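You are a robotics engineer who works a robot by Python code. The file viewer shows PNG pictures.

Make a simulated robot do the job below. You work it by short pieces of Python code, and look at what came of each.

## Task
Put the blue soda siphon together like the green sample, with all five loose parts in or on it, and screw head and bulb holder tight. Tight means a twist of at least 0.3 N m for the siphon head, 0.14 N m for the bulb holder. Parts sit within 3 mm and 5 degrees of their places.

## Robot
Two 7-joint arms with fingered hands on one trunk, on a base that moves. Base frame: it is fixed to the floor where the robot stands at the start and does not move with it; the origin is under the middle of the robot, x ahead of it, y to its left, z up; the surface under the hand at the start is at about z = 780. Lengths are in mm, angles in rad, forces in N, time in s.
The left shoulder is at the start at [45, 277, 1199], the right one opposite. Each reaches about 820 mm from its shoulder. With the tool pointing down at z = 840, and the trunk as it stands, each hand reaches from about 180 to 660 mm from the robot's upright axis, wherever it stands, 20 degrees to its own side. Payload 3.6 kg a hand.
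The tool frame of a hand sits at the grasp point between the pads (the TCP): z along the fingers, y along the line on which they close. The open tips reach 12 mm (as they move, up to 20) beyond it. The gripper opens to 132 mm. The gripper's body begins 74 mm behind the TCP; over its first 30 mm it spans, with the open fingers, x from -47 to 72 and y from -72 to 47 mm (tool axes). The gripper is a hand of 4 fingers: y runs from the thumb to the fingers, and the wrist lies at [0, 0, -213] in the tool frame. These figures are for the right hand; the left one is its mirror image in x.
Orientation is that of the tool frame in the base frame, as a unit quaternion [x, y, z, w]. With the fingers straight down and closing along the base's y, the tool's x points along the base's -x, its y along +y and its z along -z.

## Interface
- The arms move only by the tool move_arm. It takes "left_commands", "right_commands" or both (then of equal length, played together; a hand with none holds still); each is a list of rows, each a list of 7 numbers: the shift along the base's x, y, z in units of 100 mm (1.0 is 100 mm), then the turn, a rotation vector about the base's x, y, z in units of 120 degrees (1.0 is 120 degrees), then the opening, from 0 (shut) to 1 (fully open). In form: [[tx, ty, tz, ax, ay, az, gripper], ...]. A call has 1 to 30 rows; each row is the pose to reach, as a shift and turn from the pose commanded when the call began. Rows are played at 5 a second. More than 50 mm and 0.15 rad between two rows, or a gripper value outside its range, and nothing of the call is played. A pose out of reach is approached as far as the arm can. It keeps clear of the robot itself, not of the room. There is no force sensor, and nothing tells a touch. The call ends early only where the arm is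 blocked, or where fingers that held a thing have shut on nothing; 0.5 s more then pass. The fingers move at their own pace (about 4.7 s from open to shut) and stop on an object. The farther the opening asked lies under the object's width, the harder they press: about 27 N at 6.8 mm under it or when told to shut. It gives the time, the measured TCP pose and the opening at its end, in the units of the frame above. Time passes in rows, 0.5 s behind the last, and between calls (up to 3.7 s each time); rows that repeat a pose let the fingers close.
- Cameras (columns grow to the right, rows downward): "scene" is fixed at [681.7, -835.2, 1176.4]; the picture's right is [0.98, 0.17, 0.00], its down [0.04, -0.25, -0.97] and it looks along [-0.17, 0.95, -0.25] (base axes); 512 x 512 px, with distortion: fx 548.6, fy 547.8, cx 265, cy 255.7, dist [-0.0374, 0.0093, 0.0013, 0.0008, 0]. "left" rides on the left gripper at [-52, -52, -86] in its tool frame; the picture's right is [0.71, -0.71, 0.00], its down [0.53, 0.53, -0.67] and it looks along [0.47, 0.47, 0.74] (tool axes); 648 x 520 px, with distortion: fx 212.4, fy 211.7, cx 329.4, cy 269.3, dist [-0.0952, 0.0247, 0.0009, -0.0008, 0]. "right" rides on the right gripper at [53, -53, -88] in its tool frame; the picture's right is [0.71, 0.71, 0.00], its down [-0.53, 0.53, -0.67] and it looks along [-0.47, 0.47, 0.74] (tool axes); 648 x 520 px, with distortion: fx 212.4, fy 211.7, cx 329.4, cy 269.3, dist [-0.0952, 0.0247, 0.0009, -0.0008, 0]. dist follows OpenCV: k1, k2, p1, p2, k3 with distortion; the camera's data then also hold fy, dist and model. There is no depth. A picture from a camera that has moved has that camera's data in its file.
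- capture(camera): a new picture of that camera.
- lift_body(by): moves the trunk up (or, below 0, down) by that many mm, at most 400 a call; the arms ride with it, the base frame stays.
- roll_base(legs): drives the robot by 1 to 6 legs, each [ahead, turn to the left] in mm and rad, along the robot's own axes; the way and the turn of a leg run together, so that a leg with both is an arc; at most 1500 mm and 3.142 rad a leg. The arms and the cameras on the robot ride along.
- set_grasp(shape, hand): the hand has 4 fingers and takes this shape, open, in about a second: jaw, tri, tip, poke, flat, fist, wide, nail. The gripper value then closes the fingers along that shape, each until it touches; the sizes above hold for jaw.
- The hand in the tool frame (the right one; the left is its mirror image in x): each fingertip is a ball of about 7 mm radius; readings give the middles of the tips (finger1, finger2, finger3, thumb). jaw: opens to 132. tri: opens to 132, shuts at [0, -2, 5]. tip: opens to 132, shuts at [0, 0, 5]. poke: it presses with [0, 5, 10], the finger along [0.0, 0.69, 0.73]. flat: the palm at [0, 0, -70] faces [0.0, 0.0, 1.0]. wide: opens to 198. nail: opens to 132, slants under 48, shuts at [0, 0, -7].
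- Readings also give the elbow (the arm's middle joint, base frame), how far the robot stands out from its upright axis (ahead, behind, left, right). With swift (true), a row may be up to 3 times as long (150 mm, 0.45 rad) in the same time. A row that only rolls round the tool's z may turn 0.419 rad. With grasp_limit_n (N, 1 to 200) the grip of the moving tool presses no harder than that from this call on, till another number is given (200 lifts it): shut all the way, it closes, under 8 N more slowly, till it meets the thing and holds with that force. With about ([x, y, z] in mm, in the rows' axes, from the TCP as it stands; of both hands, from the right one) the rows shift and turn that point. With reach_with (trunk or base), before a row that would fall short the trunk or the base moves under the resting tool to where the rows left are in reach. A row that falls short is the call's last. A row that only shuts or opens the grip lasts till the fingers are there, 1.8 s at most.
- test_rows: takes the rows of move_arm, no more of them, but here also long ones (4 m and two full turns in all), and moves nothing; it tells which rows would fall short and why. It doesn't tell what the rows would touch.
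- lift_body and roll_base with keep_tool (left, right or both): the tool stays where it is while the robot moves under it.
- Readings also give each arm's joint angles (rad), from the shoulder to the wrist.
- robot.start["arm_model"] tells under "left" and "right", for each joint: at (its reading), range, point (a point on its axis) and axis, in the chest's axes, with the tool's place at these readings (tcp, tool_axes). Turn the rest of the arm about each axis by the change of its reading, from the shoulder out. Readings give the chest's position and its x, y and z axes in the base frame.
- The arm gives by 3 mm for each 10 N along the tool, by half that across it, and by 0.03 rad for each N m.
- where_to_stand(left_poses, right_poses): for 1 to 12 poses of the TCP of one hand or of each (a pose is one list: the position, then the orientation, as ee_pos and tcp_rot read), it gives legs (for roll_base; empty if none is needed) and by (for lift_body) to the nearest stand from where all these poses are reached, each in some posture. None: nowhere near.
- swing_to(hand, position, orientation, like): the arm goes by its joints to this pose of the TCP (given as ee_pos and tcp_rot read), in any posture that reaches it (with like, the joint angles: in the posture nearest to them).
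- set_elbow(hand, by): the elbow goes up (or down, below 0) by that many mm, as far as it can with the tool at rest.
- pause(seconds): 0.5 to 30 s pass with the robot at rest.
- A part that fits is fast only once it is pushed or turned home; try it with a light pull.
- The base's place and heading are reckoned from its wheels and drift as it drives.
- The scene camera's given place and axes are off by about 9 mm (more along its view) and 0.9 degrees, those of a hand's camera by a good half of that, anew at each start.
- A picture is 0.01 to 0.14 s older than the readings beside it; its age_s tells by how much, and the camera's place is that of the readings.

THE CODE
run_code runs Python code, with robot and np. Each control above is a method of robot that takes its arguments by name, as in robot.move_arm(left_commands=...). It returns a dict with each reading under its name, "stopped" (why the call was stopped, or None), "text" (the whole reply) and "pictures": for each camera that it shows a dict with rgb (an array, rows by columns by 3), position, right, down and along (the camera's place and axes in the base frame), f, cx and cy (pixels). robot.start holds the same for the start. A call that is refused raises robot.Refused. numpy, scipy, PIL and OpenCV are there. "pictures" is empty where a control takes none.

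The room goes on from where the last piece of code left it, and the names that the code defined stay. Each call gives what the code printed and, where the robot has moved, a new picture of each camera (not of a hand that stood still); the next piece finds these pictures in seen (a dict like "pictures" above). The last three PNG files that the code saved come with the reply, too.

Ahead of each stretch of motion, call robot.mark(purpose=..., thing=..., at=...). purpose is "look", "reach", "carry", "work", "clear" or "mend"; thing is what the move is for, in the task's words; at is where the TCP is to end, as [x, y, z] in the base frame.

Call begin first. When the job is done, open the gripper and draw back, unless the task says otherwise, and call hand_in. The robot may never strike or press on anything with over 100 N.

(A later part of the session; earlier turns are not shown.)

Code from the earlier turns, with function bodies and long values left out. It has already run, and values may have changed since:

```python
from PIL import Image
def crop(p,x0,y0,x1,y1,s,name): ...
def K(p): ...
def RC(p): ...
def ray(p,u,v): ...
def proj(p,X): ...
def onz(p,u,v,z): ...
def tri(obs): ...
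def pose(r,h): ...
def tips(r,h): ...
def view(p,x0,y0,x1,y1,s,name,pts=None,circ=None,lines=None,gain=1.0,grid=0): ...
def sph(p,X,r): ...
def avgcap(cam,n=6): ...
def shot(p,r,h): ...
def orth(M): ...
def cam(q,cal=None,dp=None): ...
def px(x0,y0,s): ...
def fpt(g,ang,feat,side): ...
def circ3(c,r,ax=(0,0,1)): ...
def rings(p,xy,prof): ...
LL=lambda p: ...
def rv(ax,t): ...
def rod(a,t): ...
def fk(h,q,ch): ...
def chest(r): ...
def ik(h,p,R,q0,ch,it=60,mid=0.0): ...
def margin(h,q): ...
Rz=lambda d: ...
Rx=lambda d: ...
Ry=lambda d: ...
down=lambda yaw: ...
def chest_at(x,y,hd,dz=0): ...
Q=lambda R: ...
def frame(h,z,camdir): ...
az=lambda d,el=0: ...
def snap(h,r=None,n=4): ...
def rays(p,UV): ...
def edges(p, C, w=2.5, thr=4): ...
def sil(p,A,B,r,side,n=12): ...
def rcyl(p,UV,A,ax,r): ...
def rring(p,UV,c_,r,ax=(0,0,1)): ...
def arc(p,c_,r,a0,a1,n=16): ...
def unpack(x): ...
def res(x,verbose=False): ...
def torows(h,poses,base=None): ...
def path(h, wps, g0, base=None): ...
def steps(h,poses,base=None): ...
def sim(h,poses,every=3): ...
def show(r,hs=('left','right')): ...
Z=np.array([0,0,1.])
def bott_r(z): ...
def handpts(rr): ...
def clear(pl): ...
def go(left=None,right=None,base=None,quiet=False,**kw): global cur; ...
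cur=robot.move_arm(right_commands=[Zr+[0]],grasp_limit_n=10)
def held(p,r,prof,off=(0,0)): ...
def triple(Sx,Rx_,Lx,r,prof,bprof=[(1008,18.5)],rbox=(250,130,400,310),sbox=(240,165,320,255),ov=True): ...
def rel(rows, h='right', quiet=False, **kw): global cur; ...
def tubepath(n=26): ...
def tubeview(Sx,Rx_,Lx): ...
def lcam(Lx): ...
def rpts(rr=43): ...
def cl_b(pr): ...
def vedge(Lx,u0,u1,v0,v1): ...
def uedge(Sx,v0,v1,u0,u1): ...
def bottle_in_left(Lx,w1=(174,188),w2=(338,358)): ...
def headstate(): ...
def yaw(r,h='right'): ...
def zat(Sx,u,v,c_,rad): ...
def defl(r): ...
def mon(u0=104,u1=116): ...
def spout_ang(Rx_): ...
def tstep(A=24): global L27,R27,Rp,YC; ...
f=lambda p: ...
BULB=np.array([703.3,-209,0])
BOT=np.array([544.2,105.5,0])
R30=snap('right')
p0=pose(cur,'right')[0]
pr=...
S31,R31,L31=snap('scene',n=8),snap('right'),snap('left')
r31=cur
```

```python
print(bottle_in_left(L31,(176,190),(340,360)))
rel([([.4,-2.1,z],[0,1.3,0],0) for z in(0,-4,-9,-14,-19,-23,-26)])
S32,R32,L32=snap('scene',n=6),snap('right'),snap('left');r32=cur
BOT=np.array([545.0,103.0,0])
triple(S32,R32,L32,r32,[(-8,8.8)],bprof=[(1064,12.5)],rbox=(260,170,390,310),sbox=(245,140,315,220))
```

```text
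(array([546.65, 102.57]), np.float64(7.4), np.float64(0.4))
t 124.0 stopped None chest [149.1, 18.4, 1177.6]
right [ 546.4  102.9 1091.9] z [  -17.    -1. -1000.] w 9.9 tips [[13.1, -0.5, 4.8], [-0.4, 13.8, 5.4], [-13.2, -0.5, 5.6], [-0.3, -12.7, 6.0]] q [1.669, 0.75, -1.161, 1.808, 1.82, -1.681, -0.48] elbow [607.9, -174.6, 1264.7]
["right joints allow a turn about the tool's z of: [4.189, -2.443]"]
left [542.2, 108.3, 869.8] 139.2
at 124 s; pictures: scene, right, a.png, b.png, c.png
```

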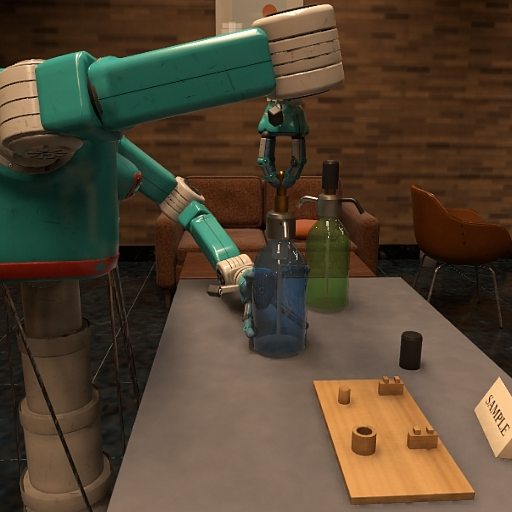

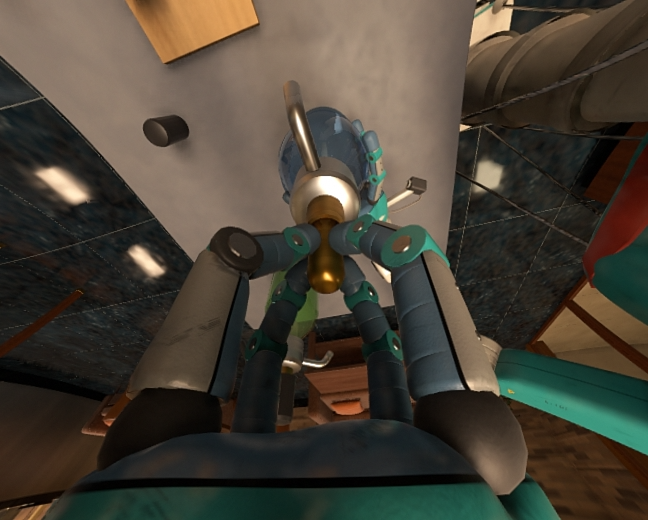

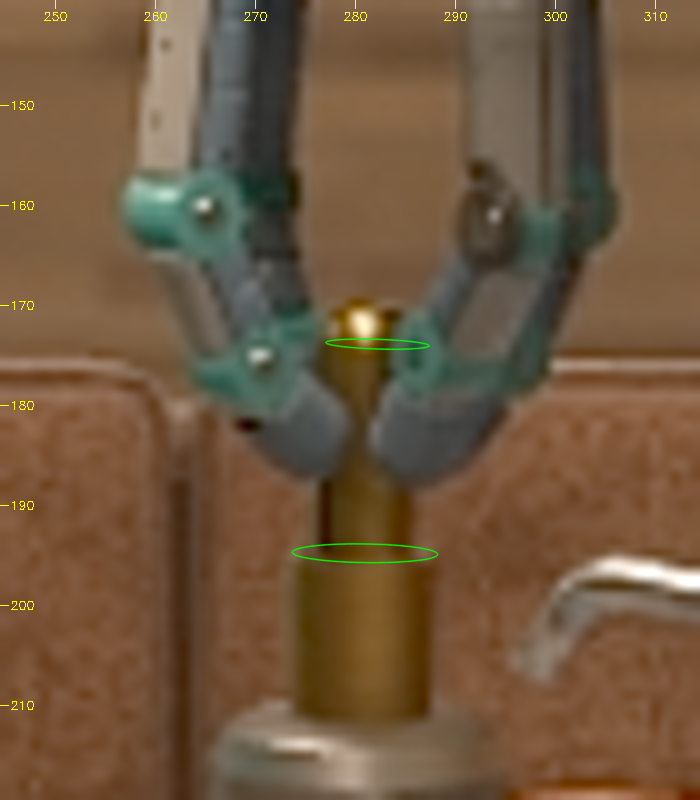

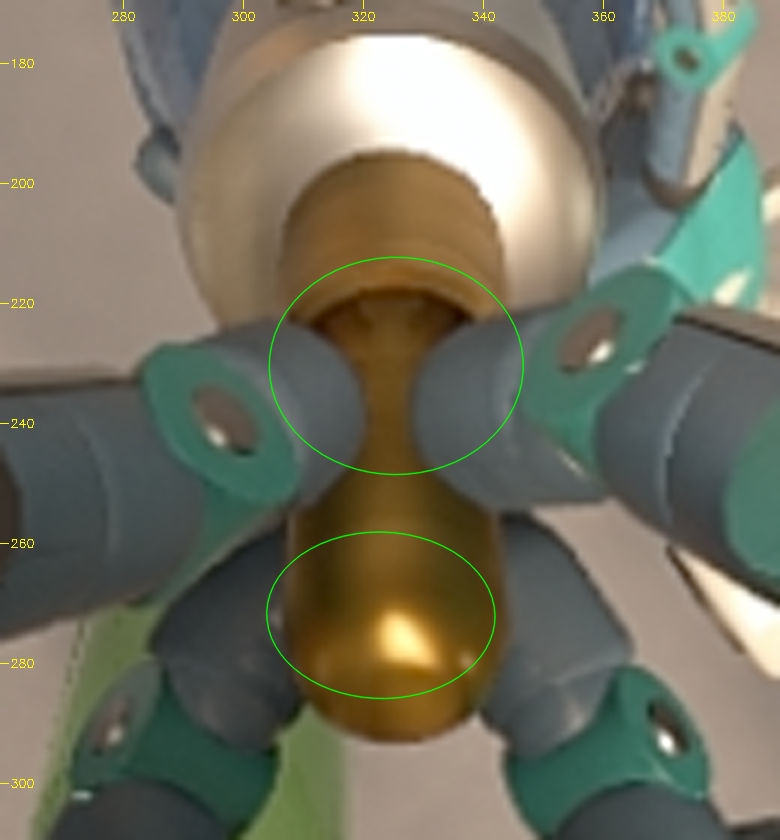

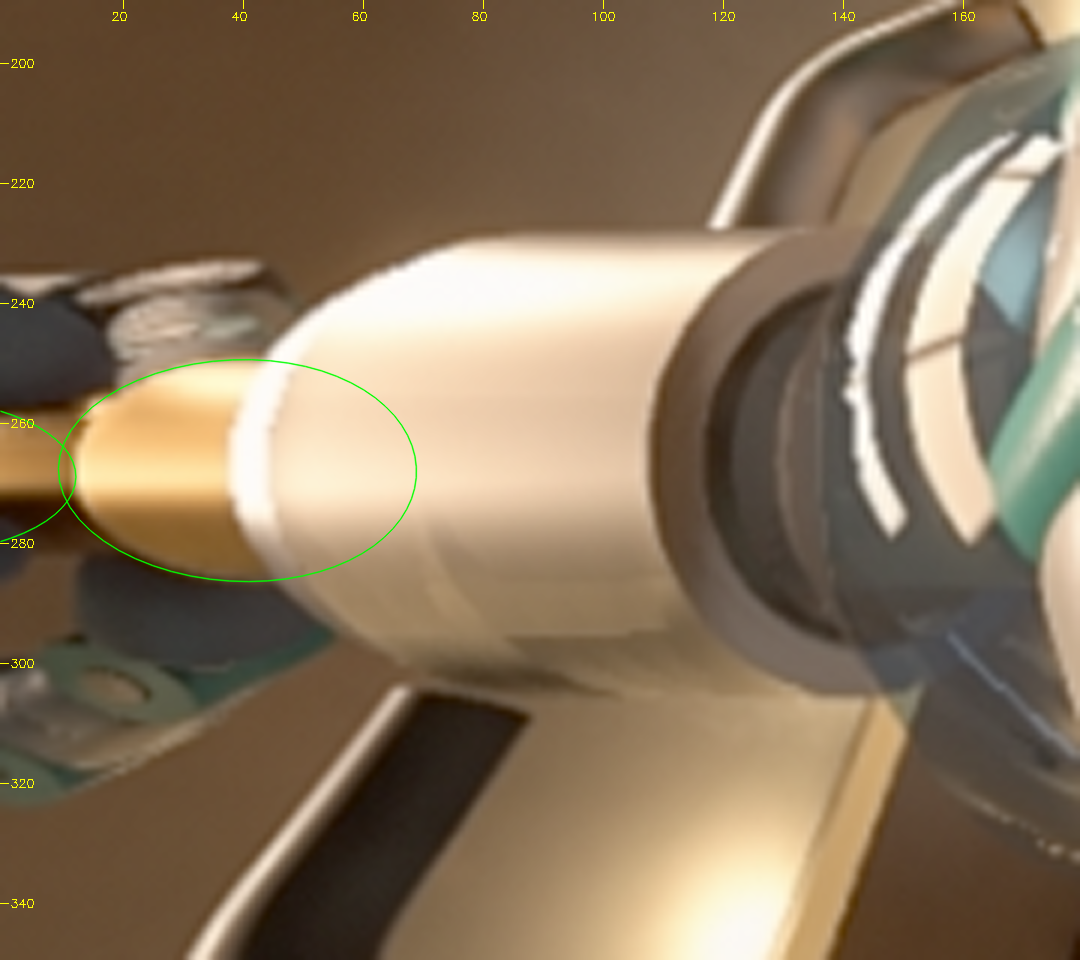

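```python
rel([([0,-.3,z],[0,0,0],0) for z in(-3,-5.5,-7.5)])
R33=snap('right');print(vedge(R32,320,330,288,300),vedge(R33,320,330,288,305))
```

```text
t 125.1 stopped None chest [148.8, 18.4, 1177.6]
right [ 546.9  103.1 1084.5] z [  -17.    -1. -1000.] w 10.1 tips [[13.1, -0.5, 4.8], [0.4, 14.0, 4.4], [-13.2, -0.5, 5.6], [-0.3, -12.7, 6.0]] q [1.658, 0.747, -1.166, 1.815, 1.808, -1.674, -0.476] elbow [606.7, -178.6, 1260.6]
["right joints allow a turn about the tool's z of: [4.189, -2.443]"]
left [541.9, 108.7, 869.8] 140.1
293.4 293.9
at 125 s; pictures: scene, right
```

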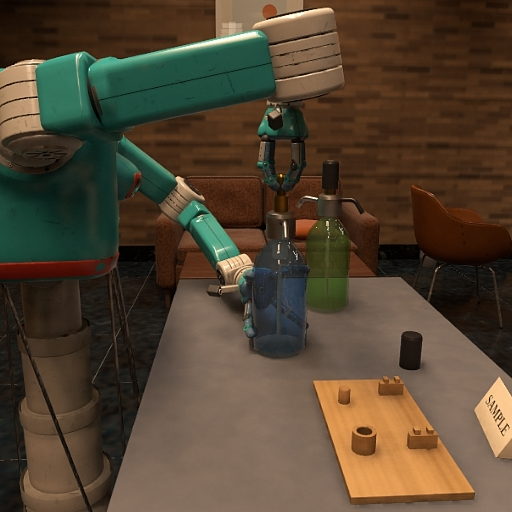

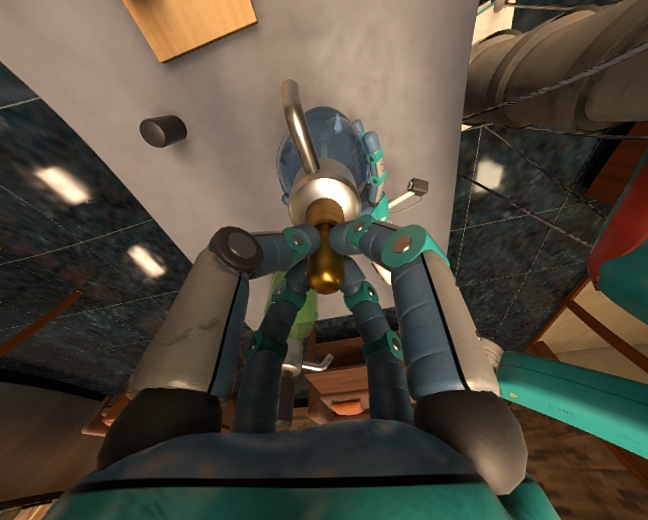

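```python
robot.mark(purpose='clear',thing='bulb',at=[546,103,1125])
rel([([0,0,0],[0,0,0],.24),([0,0,10],[0,0,2],.28),([0,0,26],[0,0,7],.32),([0,0,42],[0,0,14],.36)])
S34,R34=snap('scene',n=6),snap('right');r34=cur
fb=lambda p:rings(p,BOT,[(1064,12.5)])+[sph(p,BOT+1091.5*Z,8.8)]
i1=view(cam(S34),250,150,350,220,8,None,lines=fb(cam(S34)),gain=1.8);i2=view(cam(R34),280,160,370,272,5,None,lines=fb(cam(R34)),gain=1.3)
Image.fromarray(np.hstack([i1,i2])).save('a.png')
```

```text
t 127.2 stopped None chest [149.0, 18.4, 1178.0]
right [ 546.3  102.8 1124. ] z [  -28.    -4. -1000.] w 47.9 tips [[29.9, -0.5, 5.1], [0.5, 29.9, 4.8], [-29.7, -1.1, 5.3], [0.2, -30.5, 5.5]] q [1.712, 0.749, -1.115, 1.759, 1.876, -1.745, -0.745] elbow [603.8, -173.6, 1280.4]
["right joints allow a turn about the tool's z of: [4.363, -2.269]"]
left [542.1, 108.5, 869.7] 138.1
at 127 s; pictures: scene, right, a.png
```

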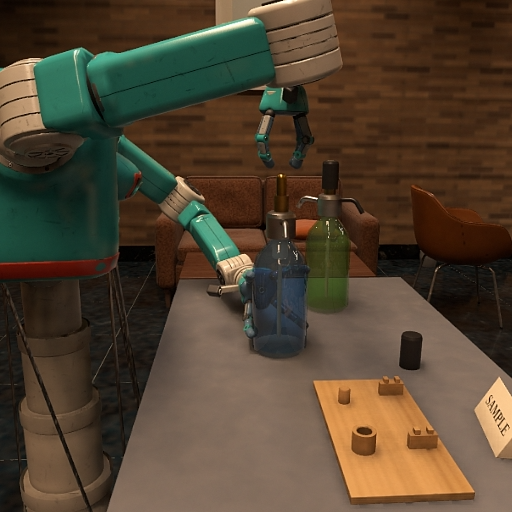

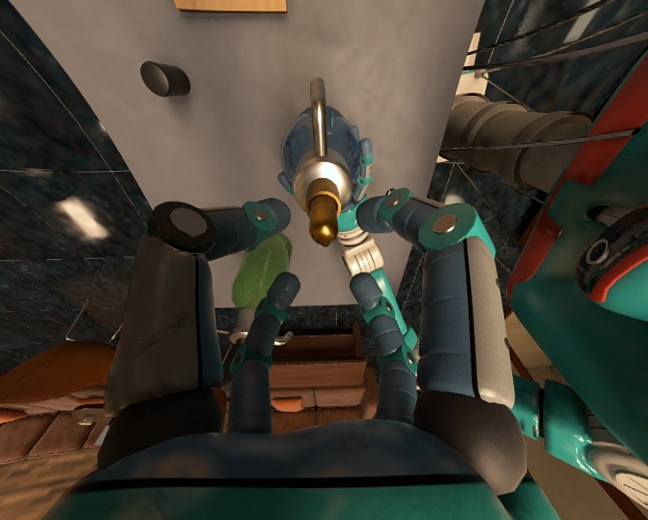

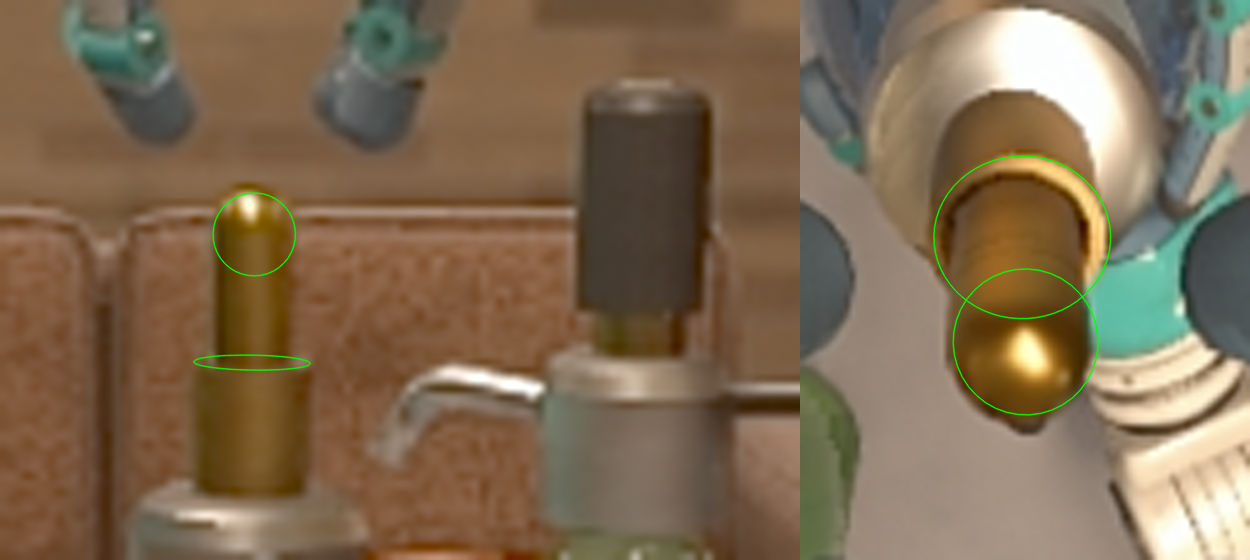

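```python
HOLD=np.array([777.9,74,0])
pr=path('right',[(4,np.array([630,92,1112]),down(76),.38),(11,HOLD+[-20,3,950],down(105),.38),(16,HOLD+862*Z,down(112),.38)],.36)
print(steps('right',pr));p0,R0_=pose(cur,'left')
pl=[(p0+az(-55)*np.clip((k_-4)*1.5,0,6),R0_,.77) for k_ in range(16)]
t=robot.test_rows(right_commands=torows('right',pr+[(HOLD+824*Z,down(112),.38)]))['text'];print(t)
if t.startswith('every row'):
    robot.mark(purpose='reach',thing='bulb holder',at=[778,74,824]);go(pl,pr)
    S35,R35,L35=snap('scene'),snap('right'),snap('left');print(bottle_in_left(L35,(178,192),(345,362)))
    fh=lambda p:rings(p,HOLD,[(780,17.3),(835,17.3)])
    view(cam(R35),250,150,400,300,6,'b.png',lines=fh(cam(R35)),gain=1.5)
```

```text
(np.float64(35.32095476577207), 0.0745969714605194)
every row is in reach
right fingertips at the last pose, as now bent (base frame): [[789.0, 46.0, 820.0], [750.0, 63.0, 819.0], [767.0, 102.0, 820.0], [807.0, 86.0, 820.0]]
t 130.8 stopped None chest [149.4, 18.3, 1178.2]
left [546.4 102.3 869.8] z [ 572. -820.   -0.] w 155.2 tips [[-82.7, -0.4, -0.8], [-0.1, 82.8, -0.6], [82.8, 0.2, -1.4], [0.3, -83.3, -1.8]] q [0.853, 0.475, -1.473, 1.499, -2.447, -0.391, -2.14] elbow [235.6, 462.6, 991.7]
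right [778.6  74.5 862.6] z [   -2.     4. -1000.] w 49.9 tips [[30.6, 0.1, 5.1], [0.5, 31.5, 4.6], [-32.1, -0.5, 4.7], [0.2, -30.5, 5.5]] q [1.307, 0.536, -1.283, 0.864, 1.473, -1.386, -2.517] elbow [598.6, -151.8, 1134.1]
["left joints allow a turn about the tool's z of: [1.047, -5.411]", "right joints allow a turn about the tool's z of: [5.585, -0.349]"]
(array([547.35, 102.13]), np.float64(0.7), np.float64(0.7))
at 131 s; pictures: scene, right, left, b.png
```

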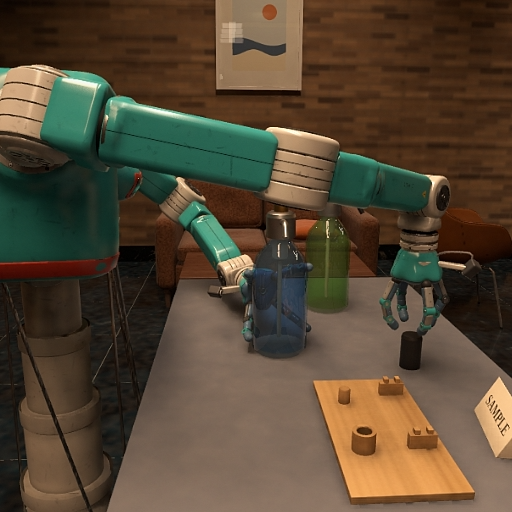

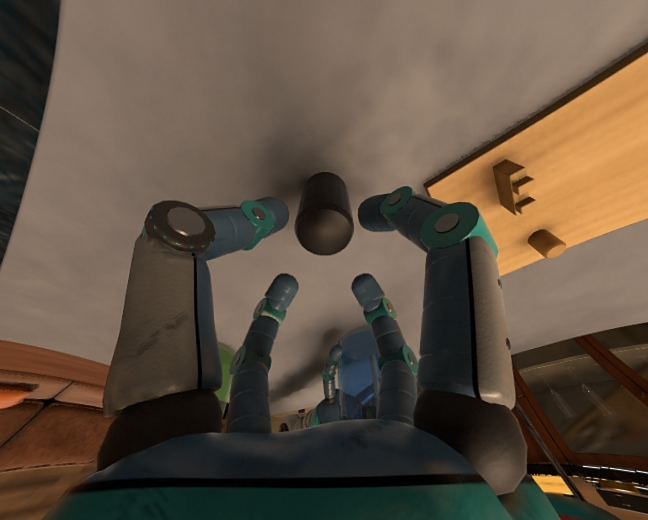

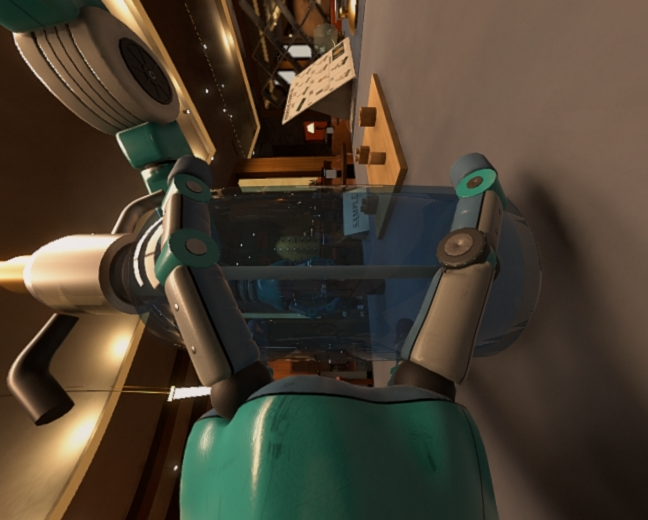

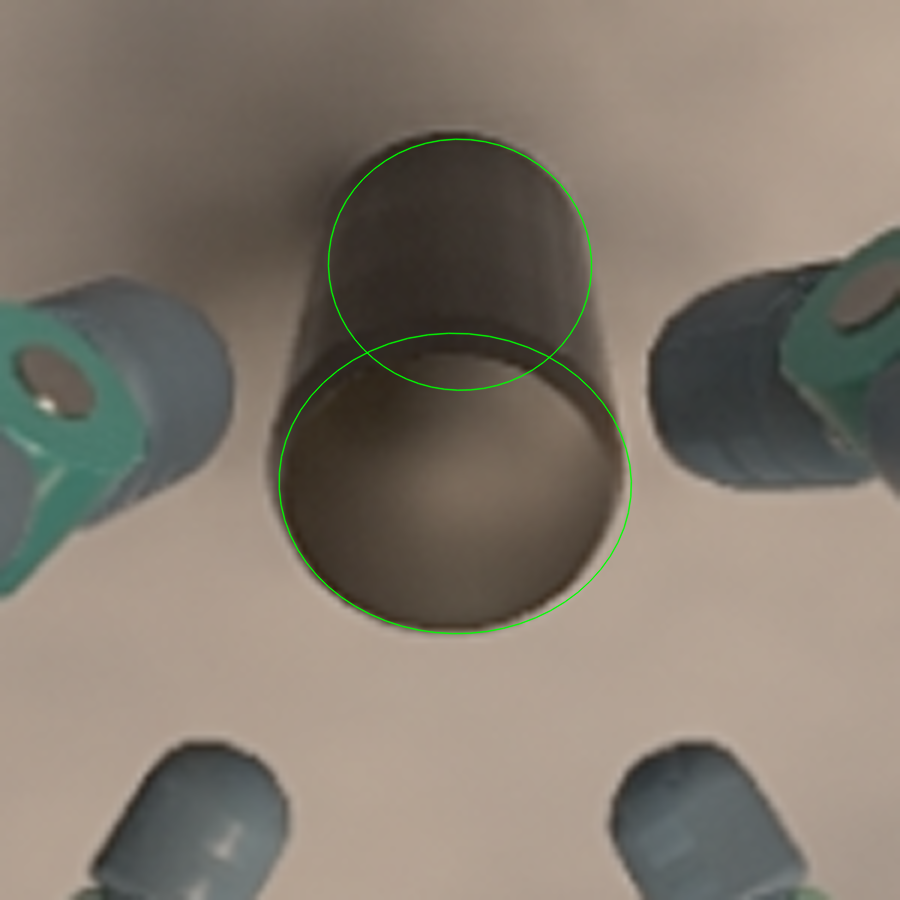

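```python
HOLD=np.array([779.1,74.5,0])
go(right=path('right',[(5,HOLD+818*Z,down(112),.35),(6,HOLD+818*Z,down(112),.33)],.38))
rel([([0,0,0],[0,0,0],0)],grasp_limit_n=15)
S36,R36=snap('scene'),snap('right');r36=cur
i1=view(cam(R36),250,170,400,320,5,None,lines=fh(cam(R36)),gain=1.5);i2=view(cam(S36),375,305,450,380,10,None,lines=fh(cam(S36)),gain=1.5)
Image.fromarray(np.hstack([i1,i2])).save('a.png')
```

```text
t 132.9 stopped None chest [149.4, 18.3, 1178.2]
right [778.1  75.3 816.3] z [   -1.     3. -1000.] w 41.2 tips [[26.6, 0.2, 4.3], [-0.6, 25.5, 4.7], [-26.3, -0.3, 4.3], [0.7, -27.0, 4.7]] q [1.251, 0.459, -1.286, 0.738, 1.443, -1.316, -2.576] elbow [593.1, -135.9, 1106.6]
["right joints allow a turn about the tool's z of: [5.585, -0.349]"]
t 134.1 stopped None chest [149.4, 18.3, 1178.2]
right [778.2  75.2 816.2] z [    1.     4. -1000.] w 30.0 tips [[21.5, -0.1, 4.0], [-0.3, 22.5, 5.4], [-21.3, 0.1, 3.6], [-0.2, -19.6, 5.5]] q [1.251, 0.459, -1.286, 0.738, 1.443, -1.316, -2.576] elbow [593.1, -135.9, 1106.6]
["right joints allow a turn about the tool's z of: [5.585, -0.349]"]
left [546.4, 102.3, 869.8] 155.2
at 134 s; pictures: scene, right, a.png
```

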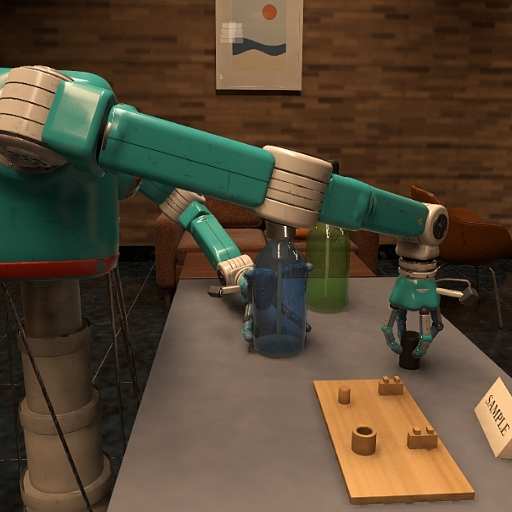

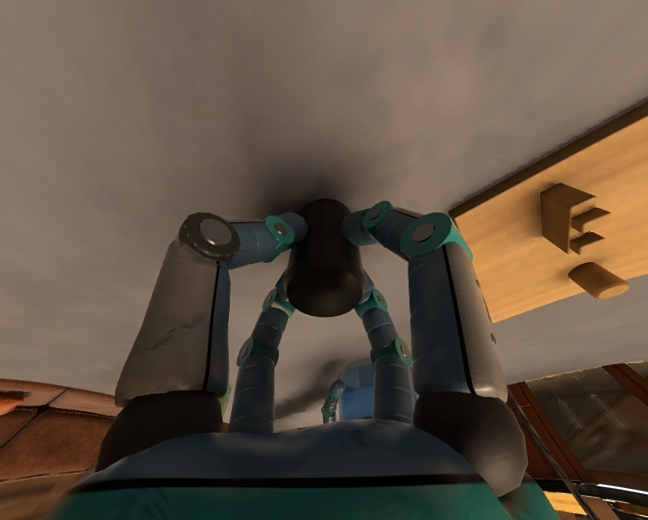

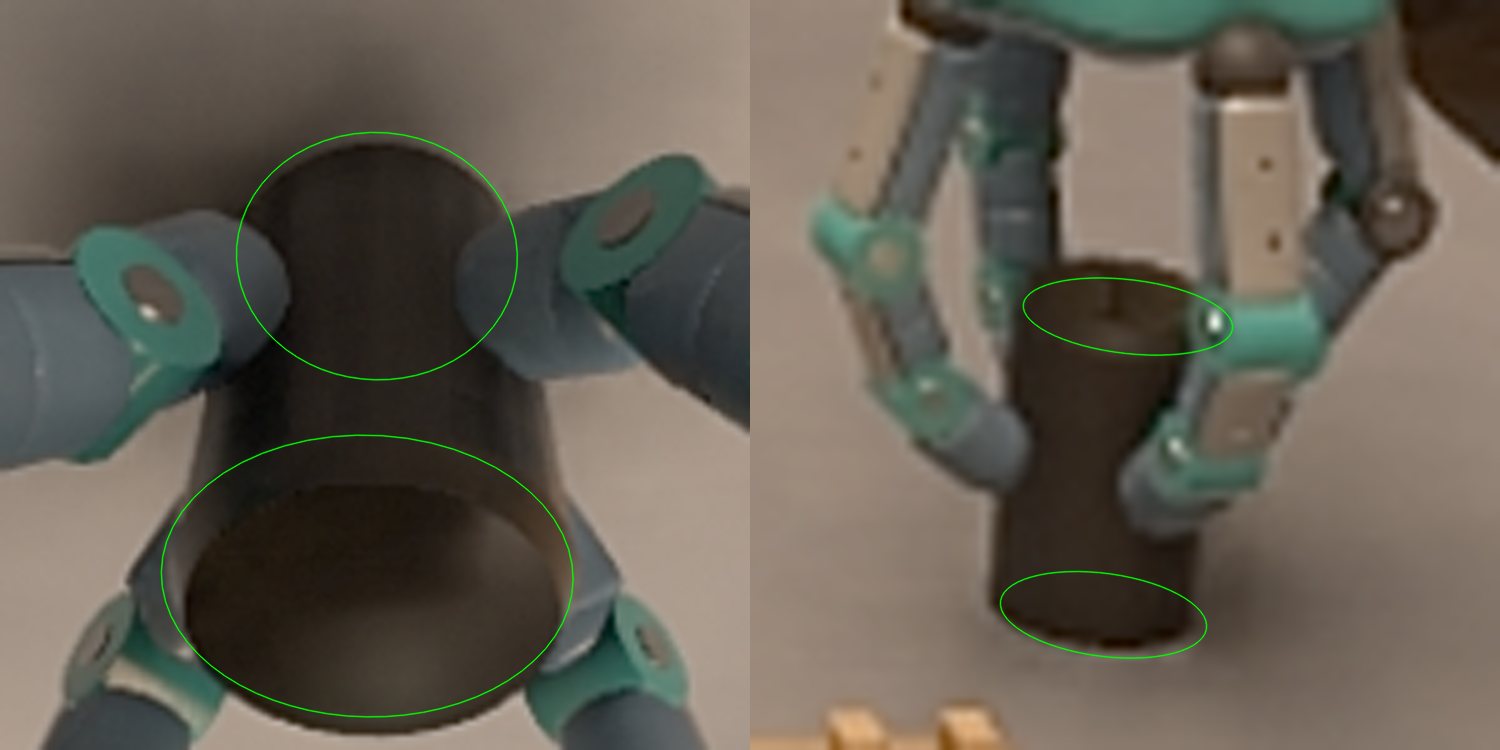

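```python
BOT=np.array([545.5,102.8,0]);p0=pose(cur,'right')[0]
pr=path('right',[(3,p0+[-3,0,40],down(122),0),(11,np.array([700,82,1105]),down(154),0),(16,BOT+[38,-4,1160],down(174),0),(19,BOT+1153*Z,down(184),0),(21,BOT+1142*Z,down(184),0)],0)
print(steps('right',pr));p0,R0_=pose(cur,'left')
pl=[(p0,R0_,.77 if k_<12 else .70) for k_ in range(21)]
t=robot.test_rows(right_commands=torows('right',pr))['text'];print(t)
if t.startswith('every row') and steps('right',pr)[0]<50:
    robot.mark(purpose='carry',thing='bulb holder',at=[546,103,1092]);go(pl,pr)
    S37,R37,L37=snap('scene',n=8),snap('right'),snap('left');r37=cur;print(bottle_in_left(L37,(178,192),(345,364)))
    triple(S37,R37,L37,r37,[(35.5,17.3),(-19,17.3)],bprof=[(1064,12.5),(990.5,25.3)],rbox=(260,130,390,330),sbox=(245,125,315,220))
```

```text
(np.float64(39.327156244984266), 0.0698131700797734)
every row is in reach
right fingertips at the last pose, as now bent (base frame): [[567.0, 103.0, 1140.0], [547.0, 80.0, 1139.0], [525.0, 100.0, 1140.0], [544.0, 122.0, 1139.0]]
t 138.8 stopped None chest [150.3, 18.7, 1179.5]
left [544.7 103.5 870.1] z [ 574. -819.   -1.] w 136.9 tips [[-75.9, 0.5, 3.6], [-0.1, 76.3, 2.3], [76.3, -0.2, 3.0], [-0.3, -75.8, 3.4]] q [0.853, 0.478, -1.473, 1.501, -2.447, -0.391, -2.142] elbow [239.5, 464.6, 997.3]
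right [ 545.   102.  1143.7] z [    8.    -2. -1000.] w 30.0 tips [[21.5, -0.1, 4.0], [-0.3, 22.5, 5.4], [-21.3, 0.1, 3.6], [-0.2, -19.6, 5.5]] q [1.703, 0.728, -1.03, 1.758, 1.845, -1.827, -2.899] elbow [602.7, -171.9, 1279.1]
["left joints allow a turn about the tool's z of: [1.047, -5.411]", "right joints allow a turn about the tool's z of: [6.283, 0.0]"]
(array([546.49, 101.96]), np.float64(2.3), np.float64(0.6))
at 139 s; pictures: scene, right, left, a.png, b.png, c.png
```

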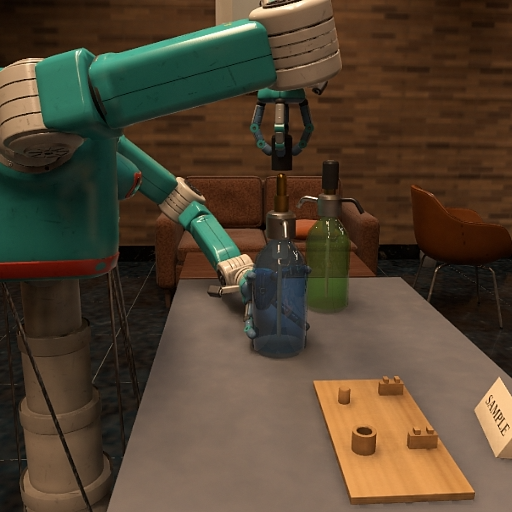

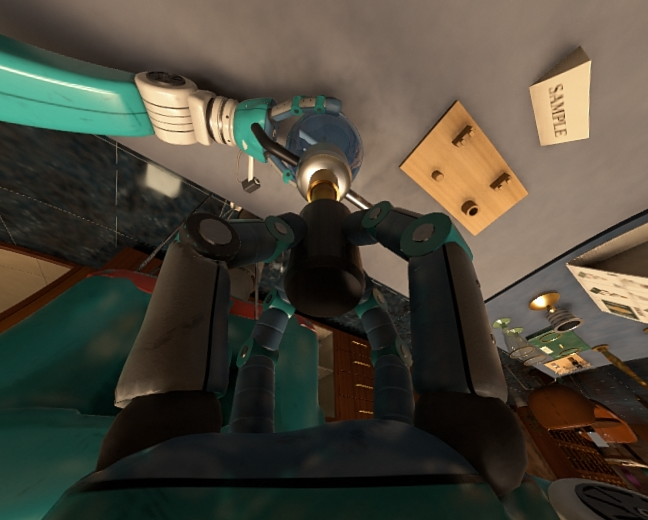

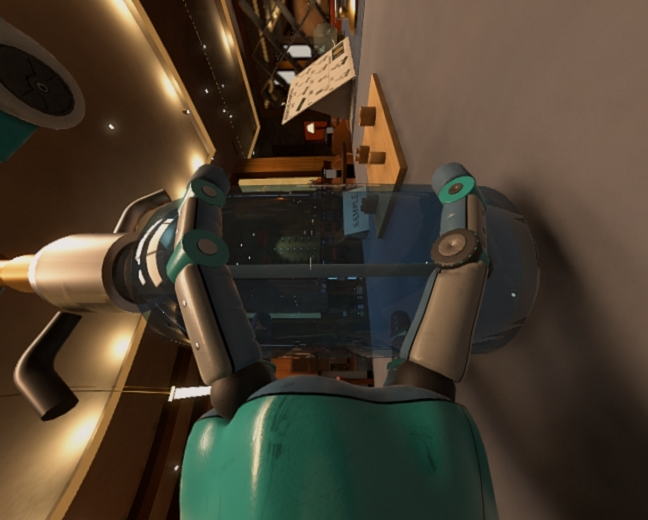

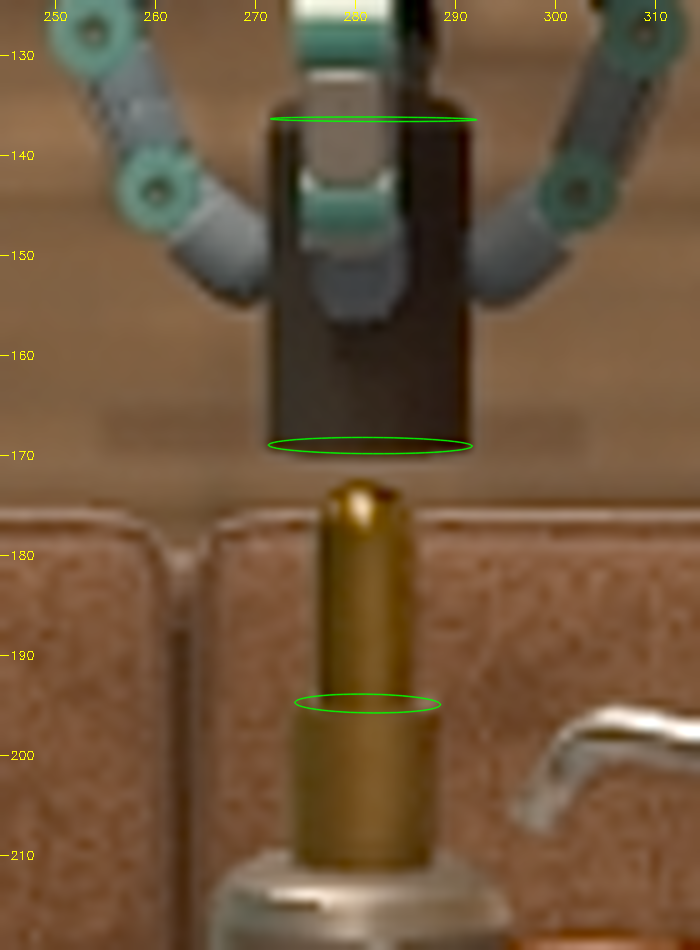

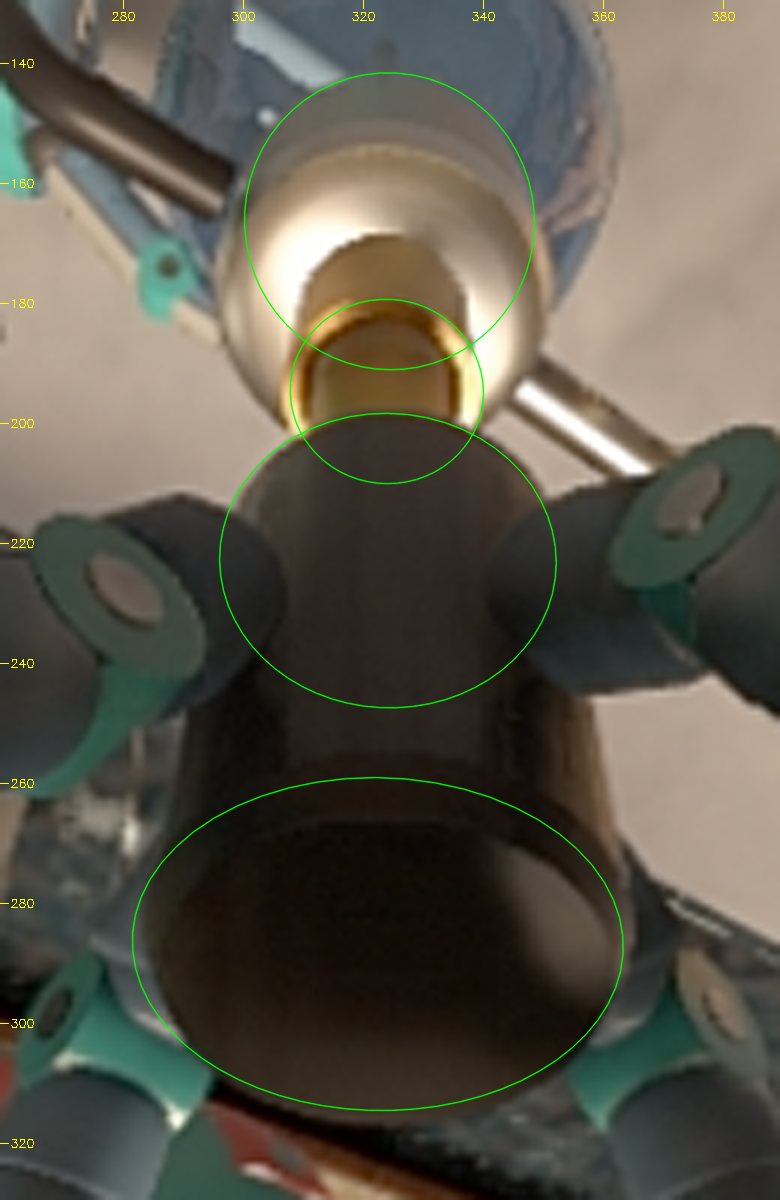

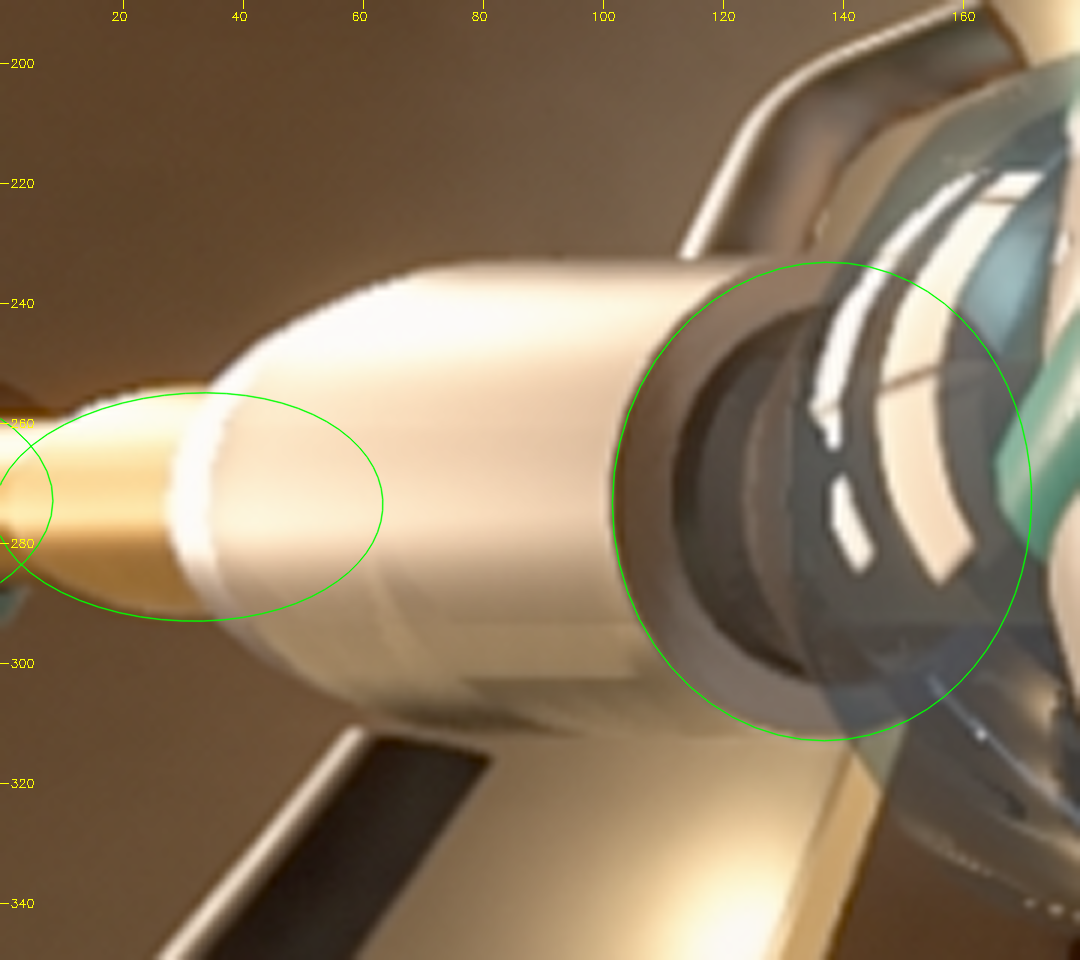

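```python
rel([([-.2,.3,z],[0,.3,0],0) for z in(-3,-10,-20,-30,-37)])
S38,R38,L38=snap('scene',n=8),snap('right'),snap('left');r38=cur
triple(S38,R38,L38,r38,[(36,17.3)],bprof=[(1064,12.5)],rbox=(260,150,390,330),sbox=(245,140,315,220))
```

```text
t 140.3 stopped None chest [149.1, 18.5, 1178.4]
right [ 545.2  101.8 1107.6] z [   -2.     2. -1000.] w 30.0 tips [[21.5, -0.1, 4.0], [-0.3, 22.5, 5.4], [-21.3, 0.1, 3.6], [-0.2, -19.6, 5.5]] q [1.648, 0.735, -1.079, 1.808, 1.801, -1.758, -2.897] elbow [606.4, -178.2, 1260.4]
["right joints allow a turn about the tool's z of: [6.283, 0.0]"]
left [544.8, 103.6, 870.1] 141.7
at 140 s; pictures: scene, right, left, a.png, b.png, c.png
```

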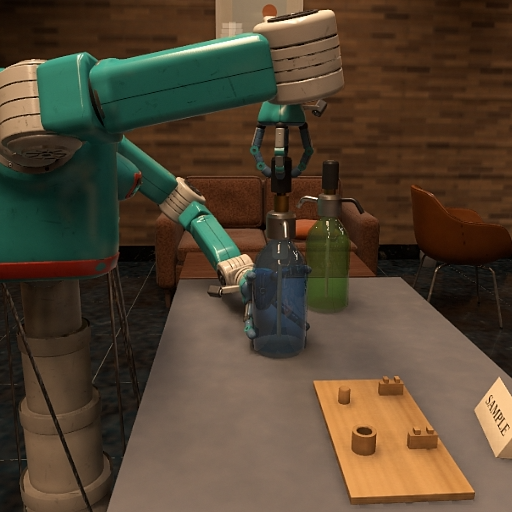

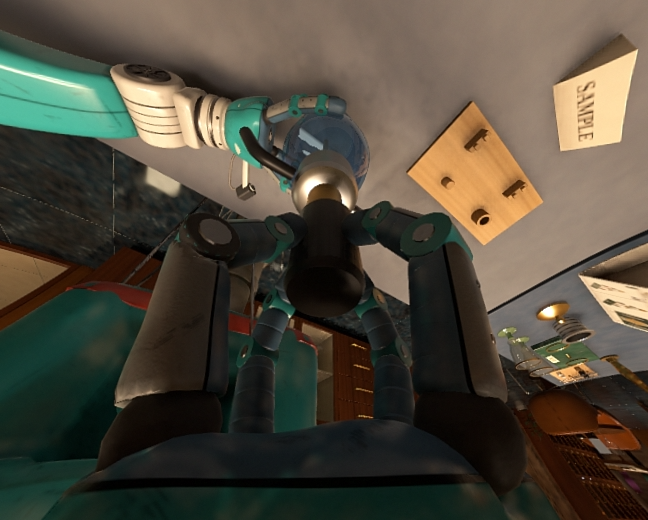

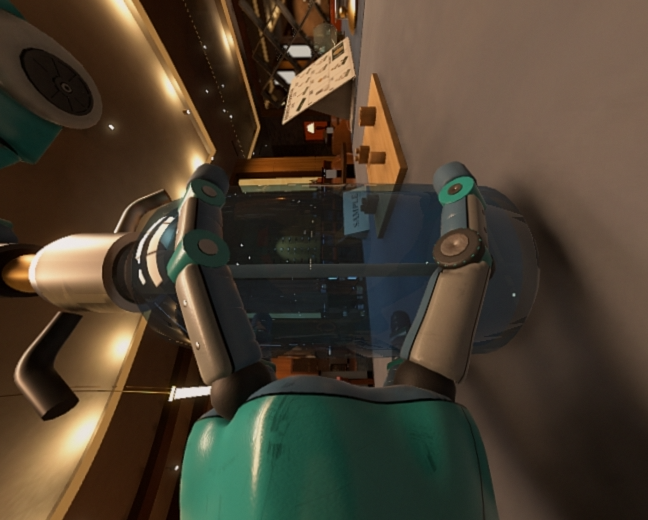

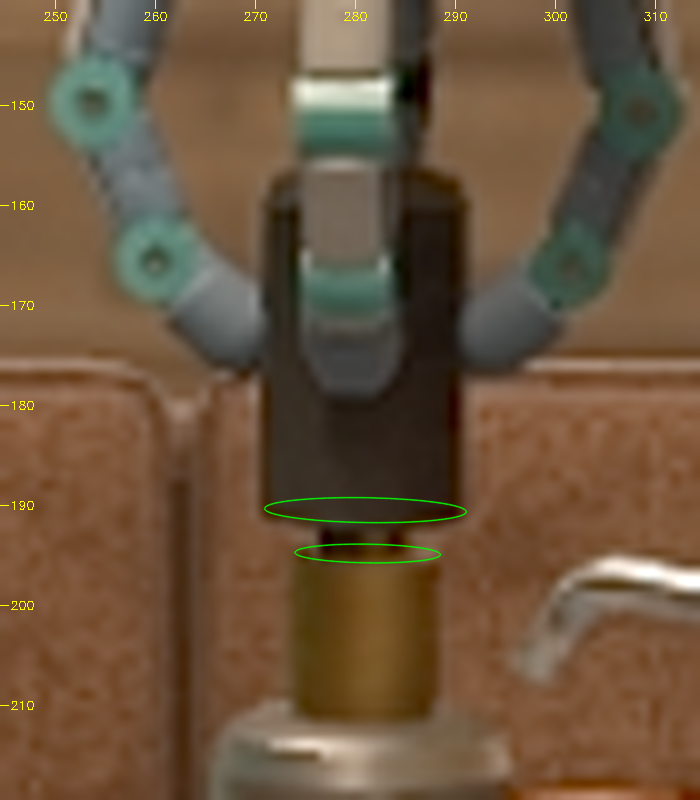

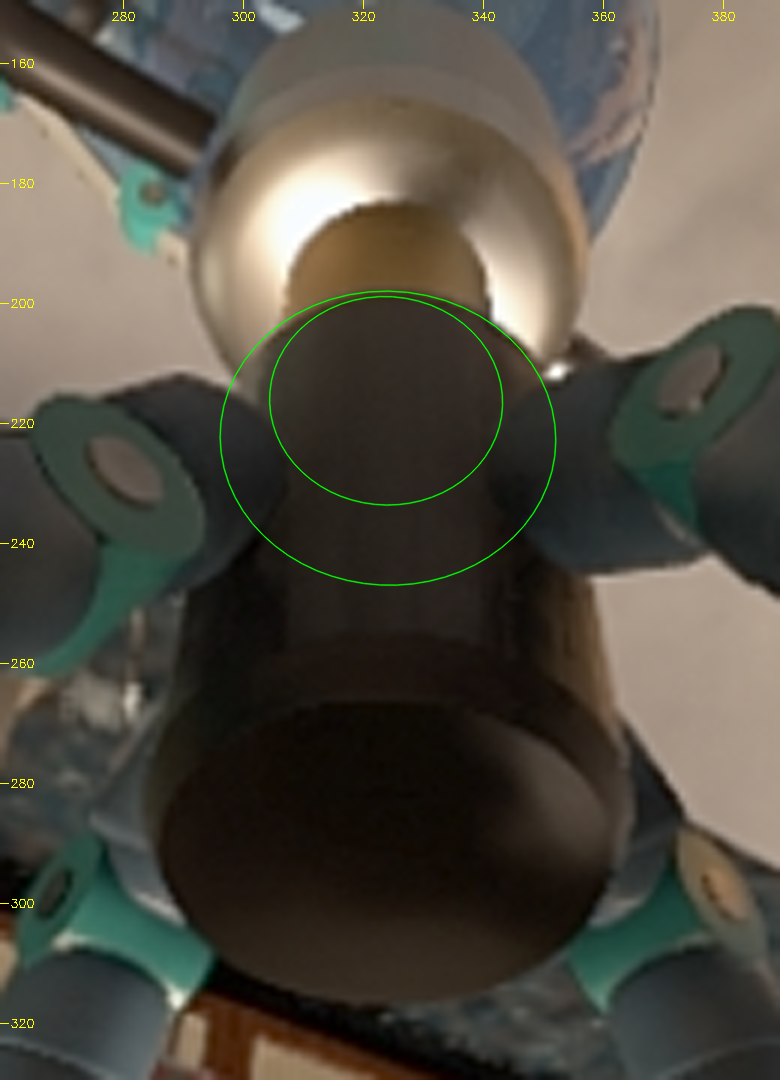

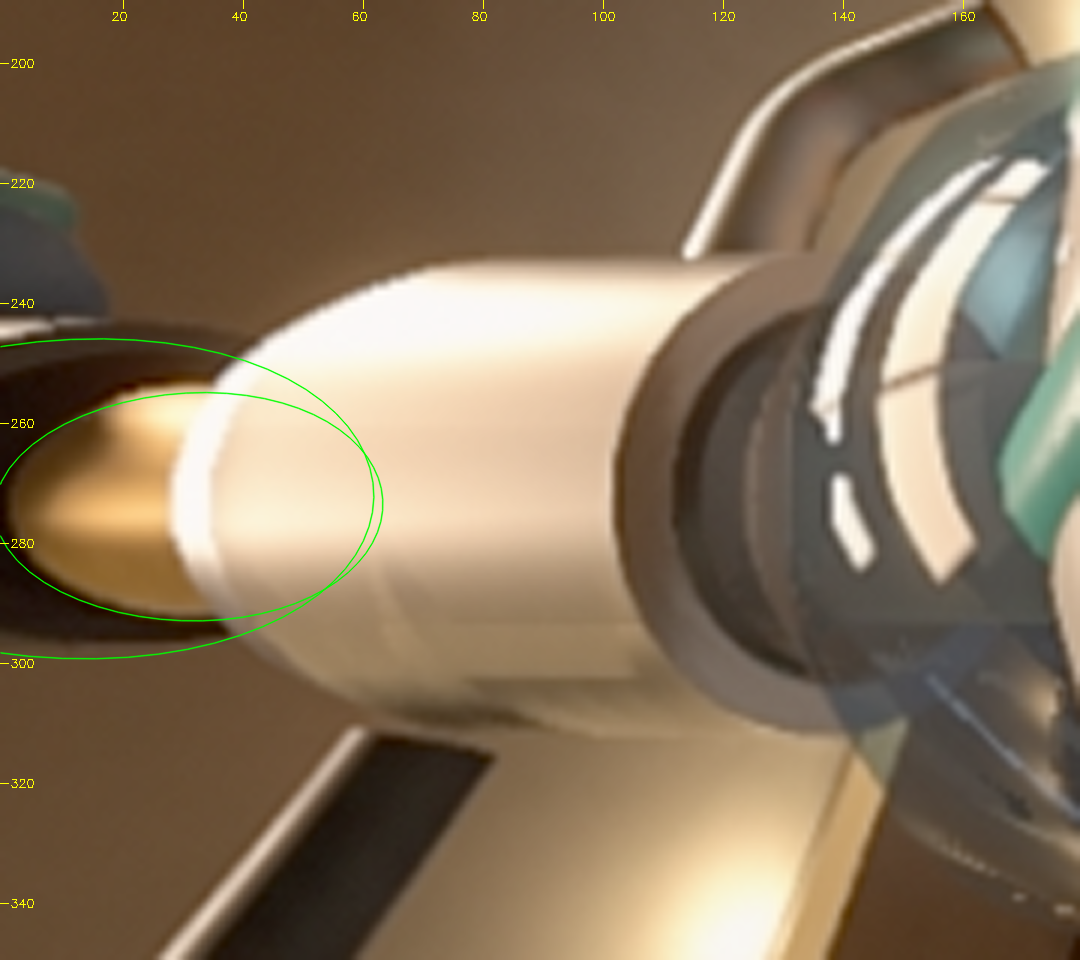

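```python
rel([([.6,1.2,z],[0,0,0],0) for z in(-1,-5,-9,-12,-15)])
def holdstate():
    Sx,Rx_,Lx=snap('scene',n=4),snap('right',n=2),snap('left',n=2)
    i1=view(Lx,0,200,180,350,4,None,gain=1.8,grid=20);i2=view(Rx_,250,180,400,330,4,None,gain=1.9,grid=20)
    i3=view(Sx,240,150,372,240,10,None,gain=1.8,grid=10)
    Image.fromarray(np.vstack([np.hstack([i1,i2]),i3])).save('a.png')
    print('holder bottom',round(zat(Sx,281,vedge(Sx,276,286,196,208),BOT,17.3),2),'yaw',round(yaw(cur),2),round(yaw(cur,'left'),2),bottle_in_left(Lx,(176,192),(343,364)));return Sx,Rx_,Lx
S39,R39,L39=holdstate()
```

```text
t 141.8 stopped None chest [149.0, 18.6, 1178.4]
right [ 545.2  103.4 1092.1] z [   -2.     4. -1000.] w 30.3 tips [[21.5, -0.1, 4.0], [-0.3, 22.5, 5.4], [-21.3, 0.1, 3.6], [-0.2, -19.6, 5.5]] q [1.621, 0.728, -1.091, 1.82, 1.772, -1.737, -2.894] elbow [606.2, -174.1, 1250.7]
["right joints allow a turn about the tool's z of: [6.283, 0.0]"]
left [544.7, 103.6, 870.2] 142.7
holder bottom 1055.5 yaw -175.76 -54.94 (array([546.33, 101.95]), np.float64(2.3), np.float64(0.4))
at 142 s; pictures: scene, right, a.png
```

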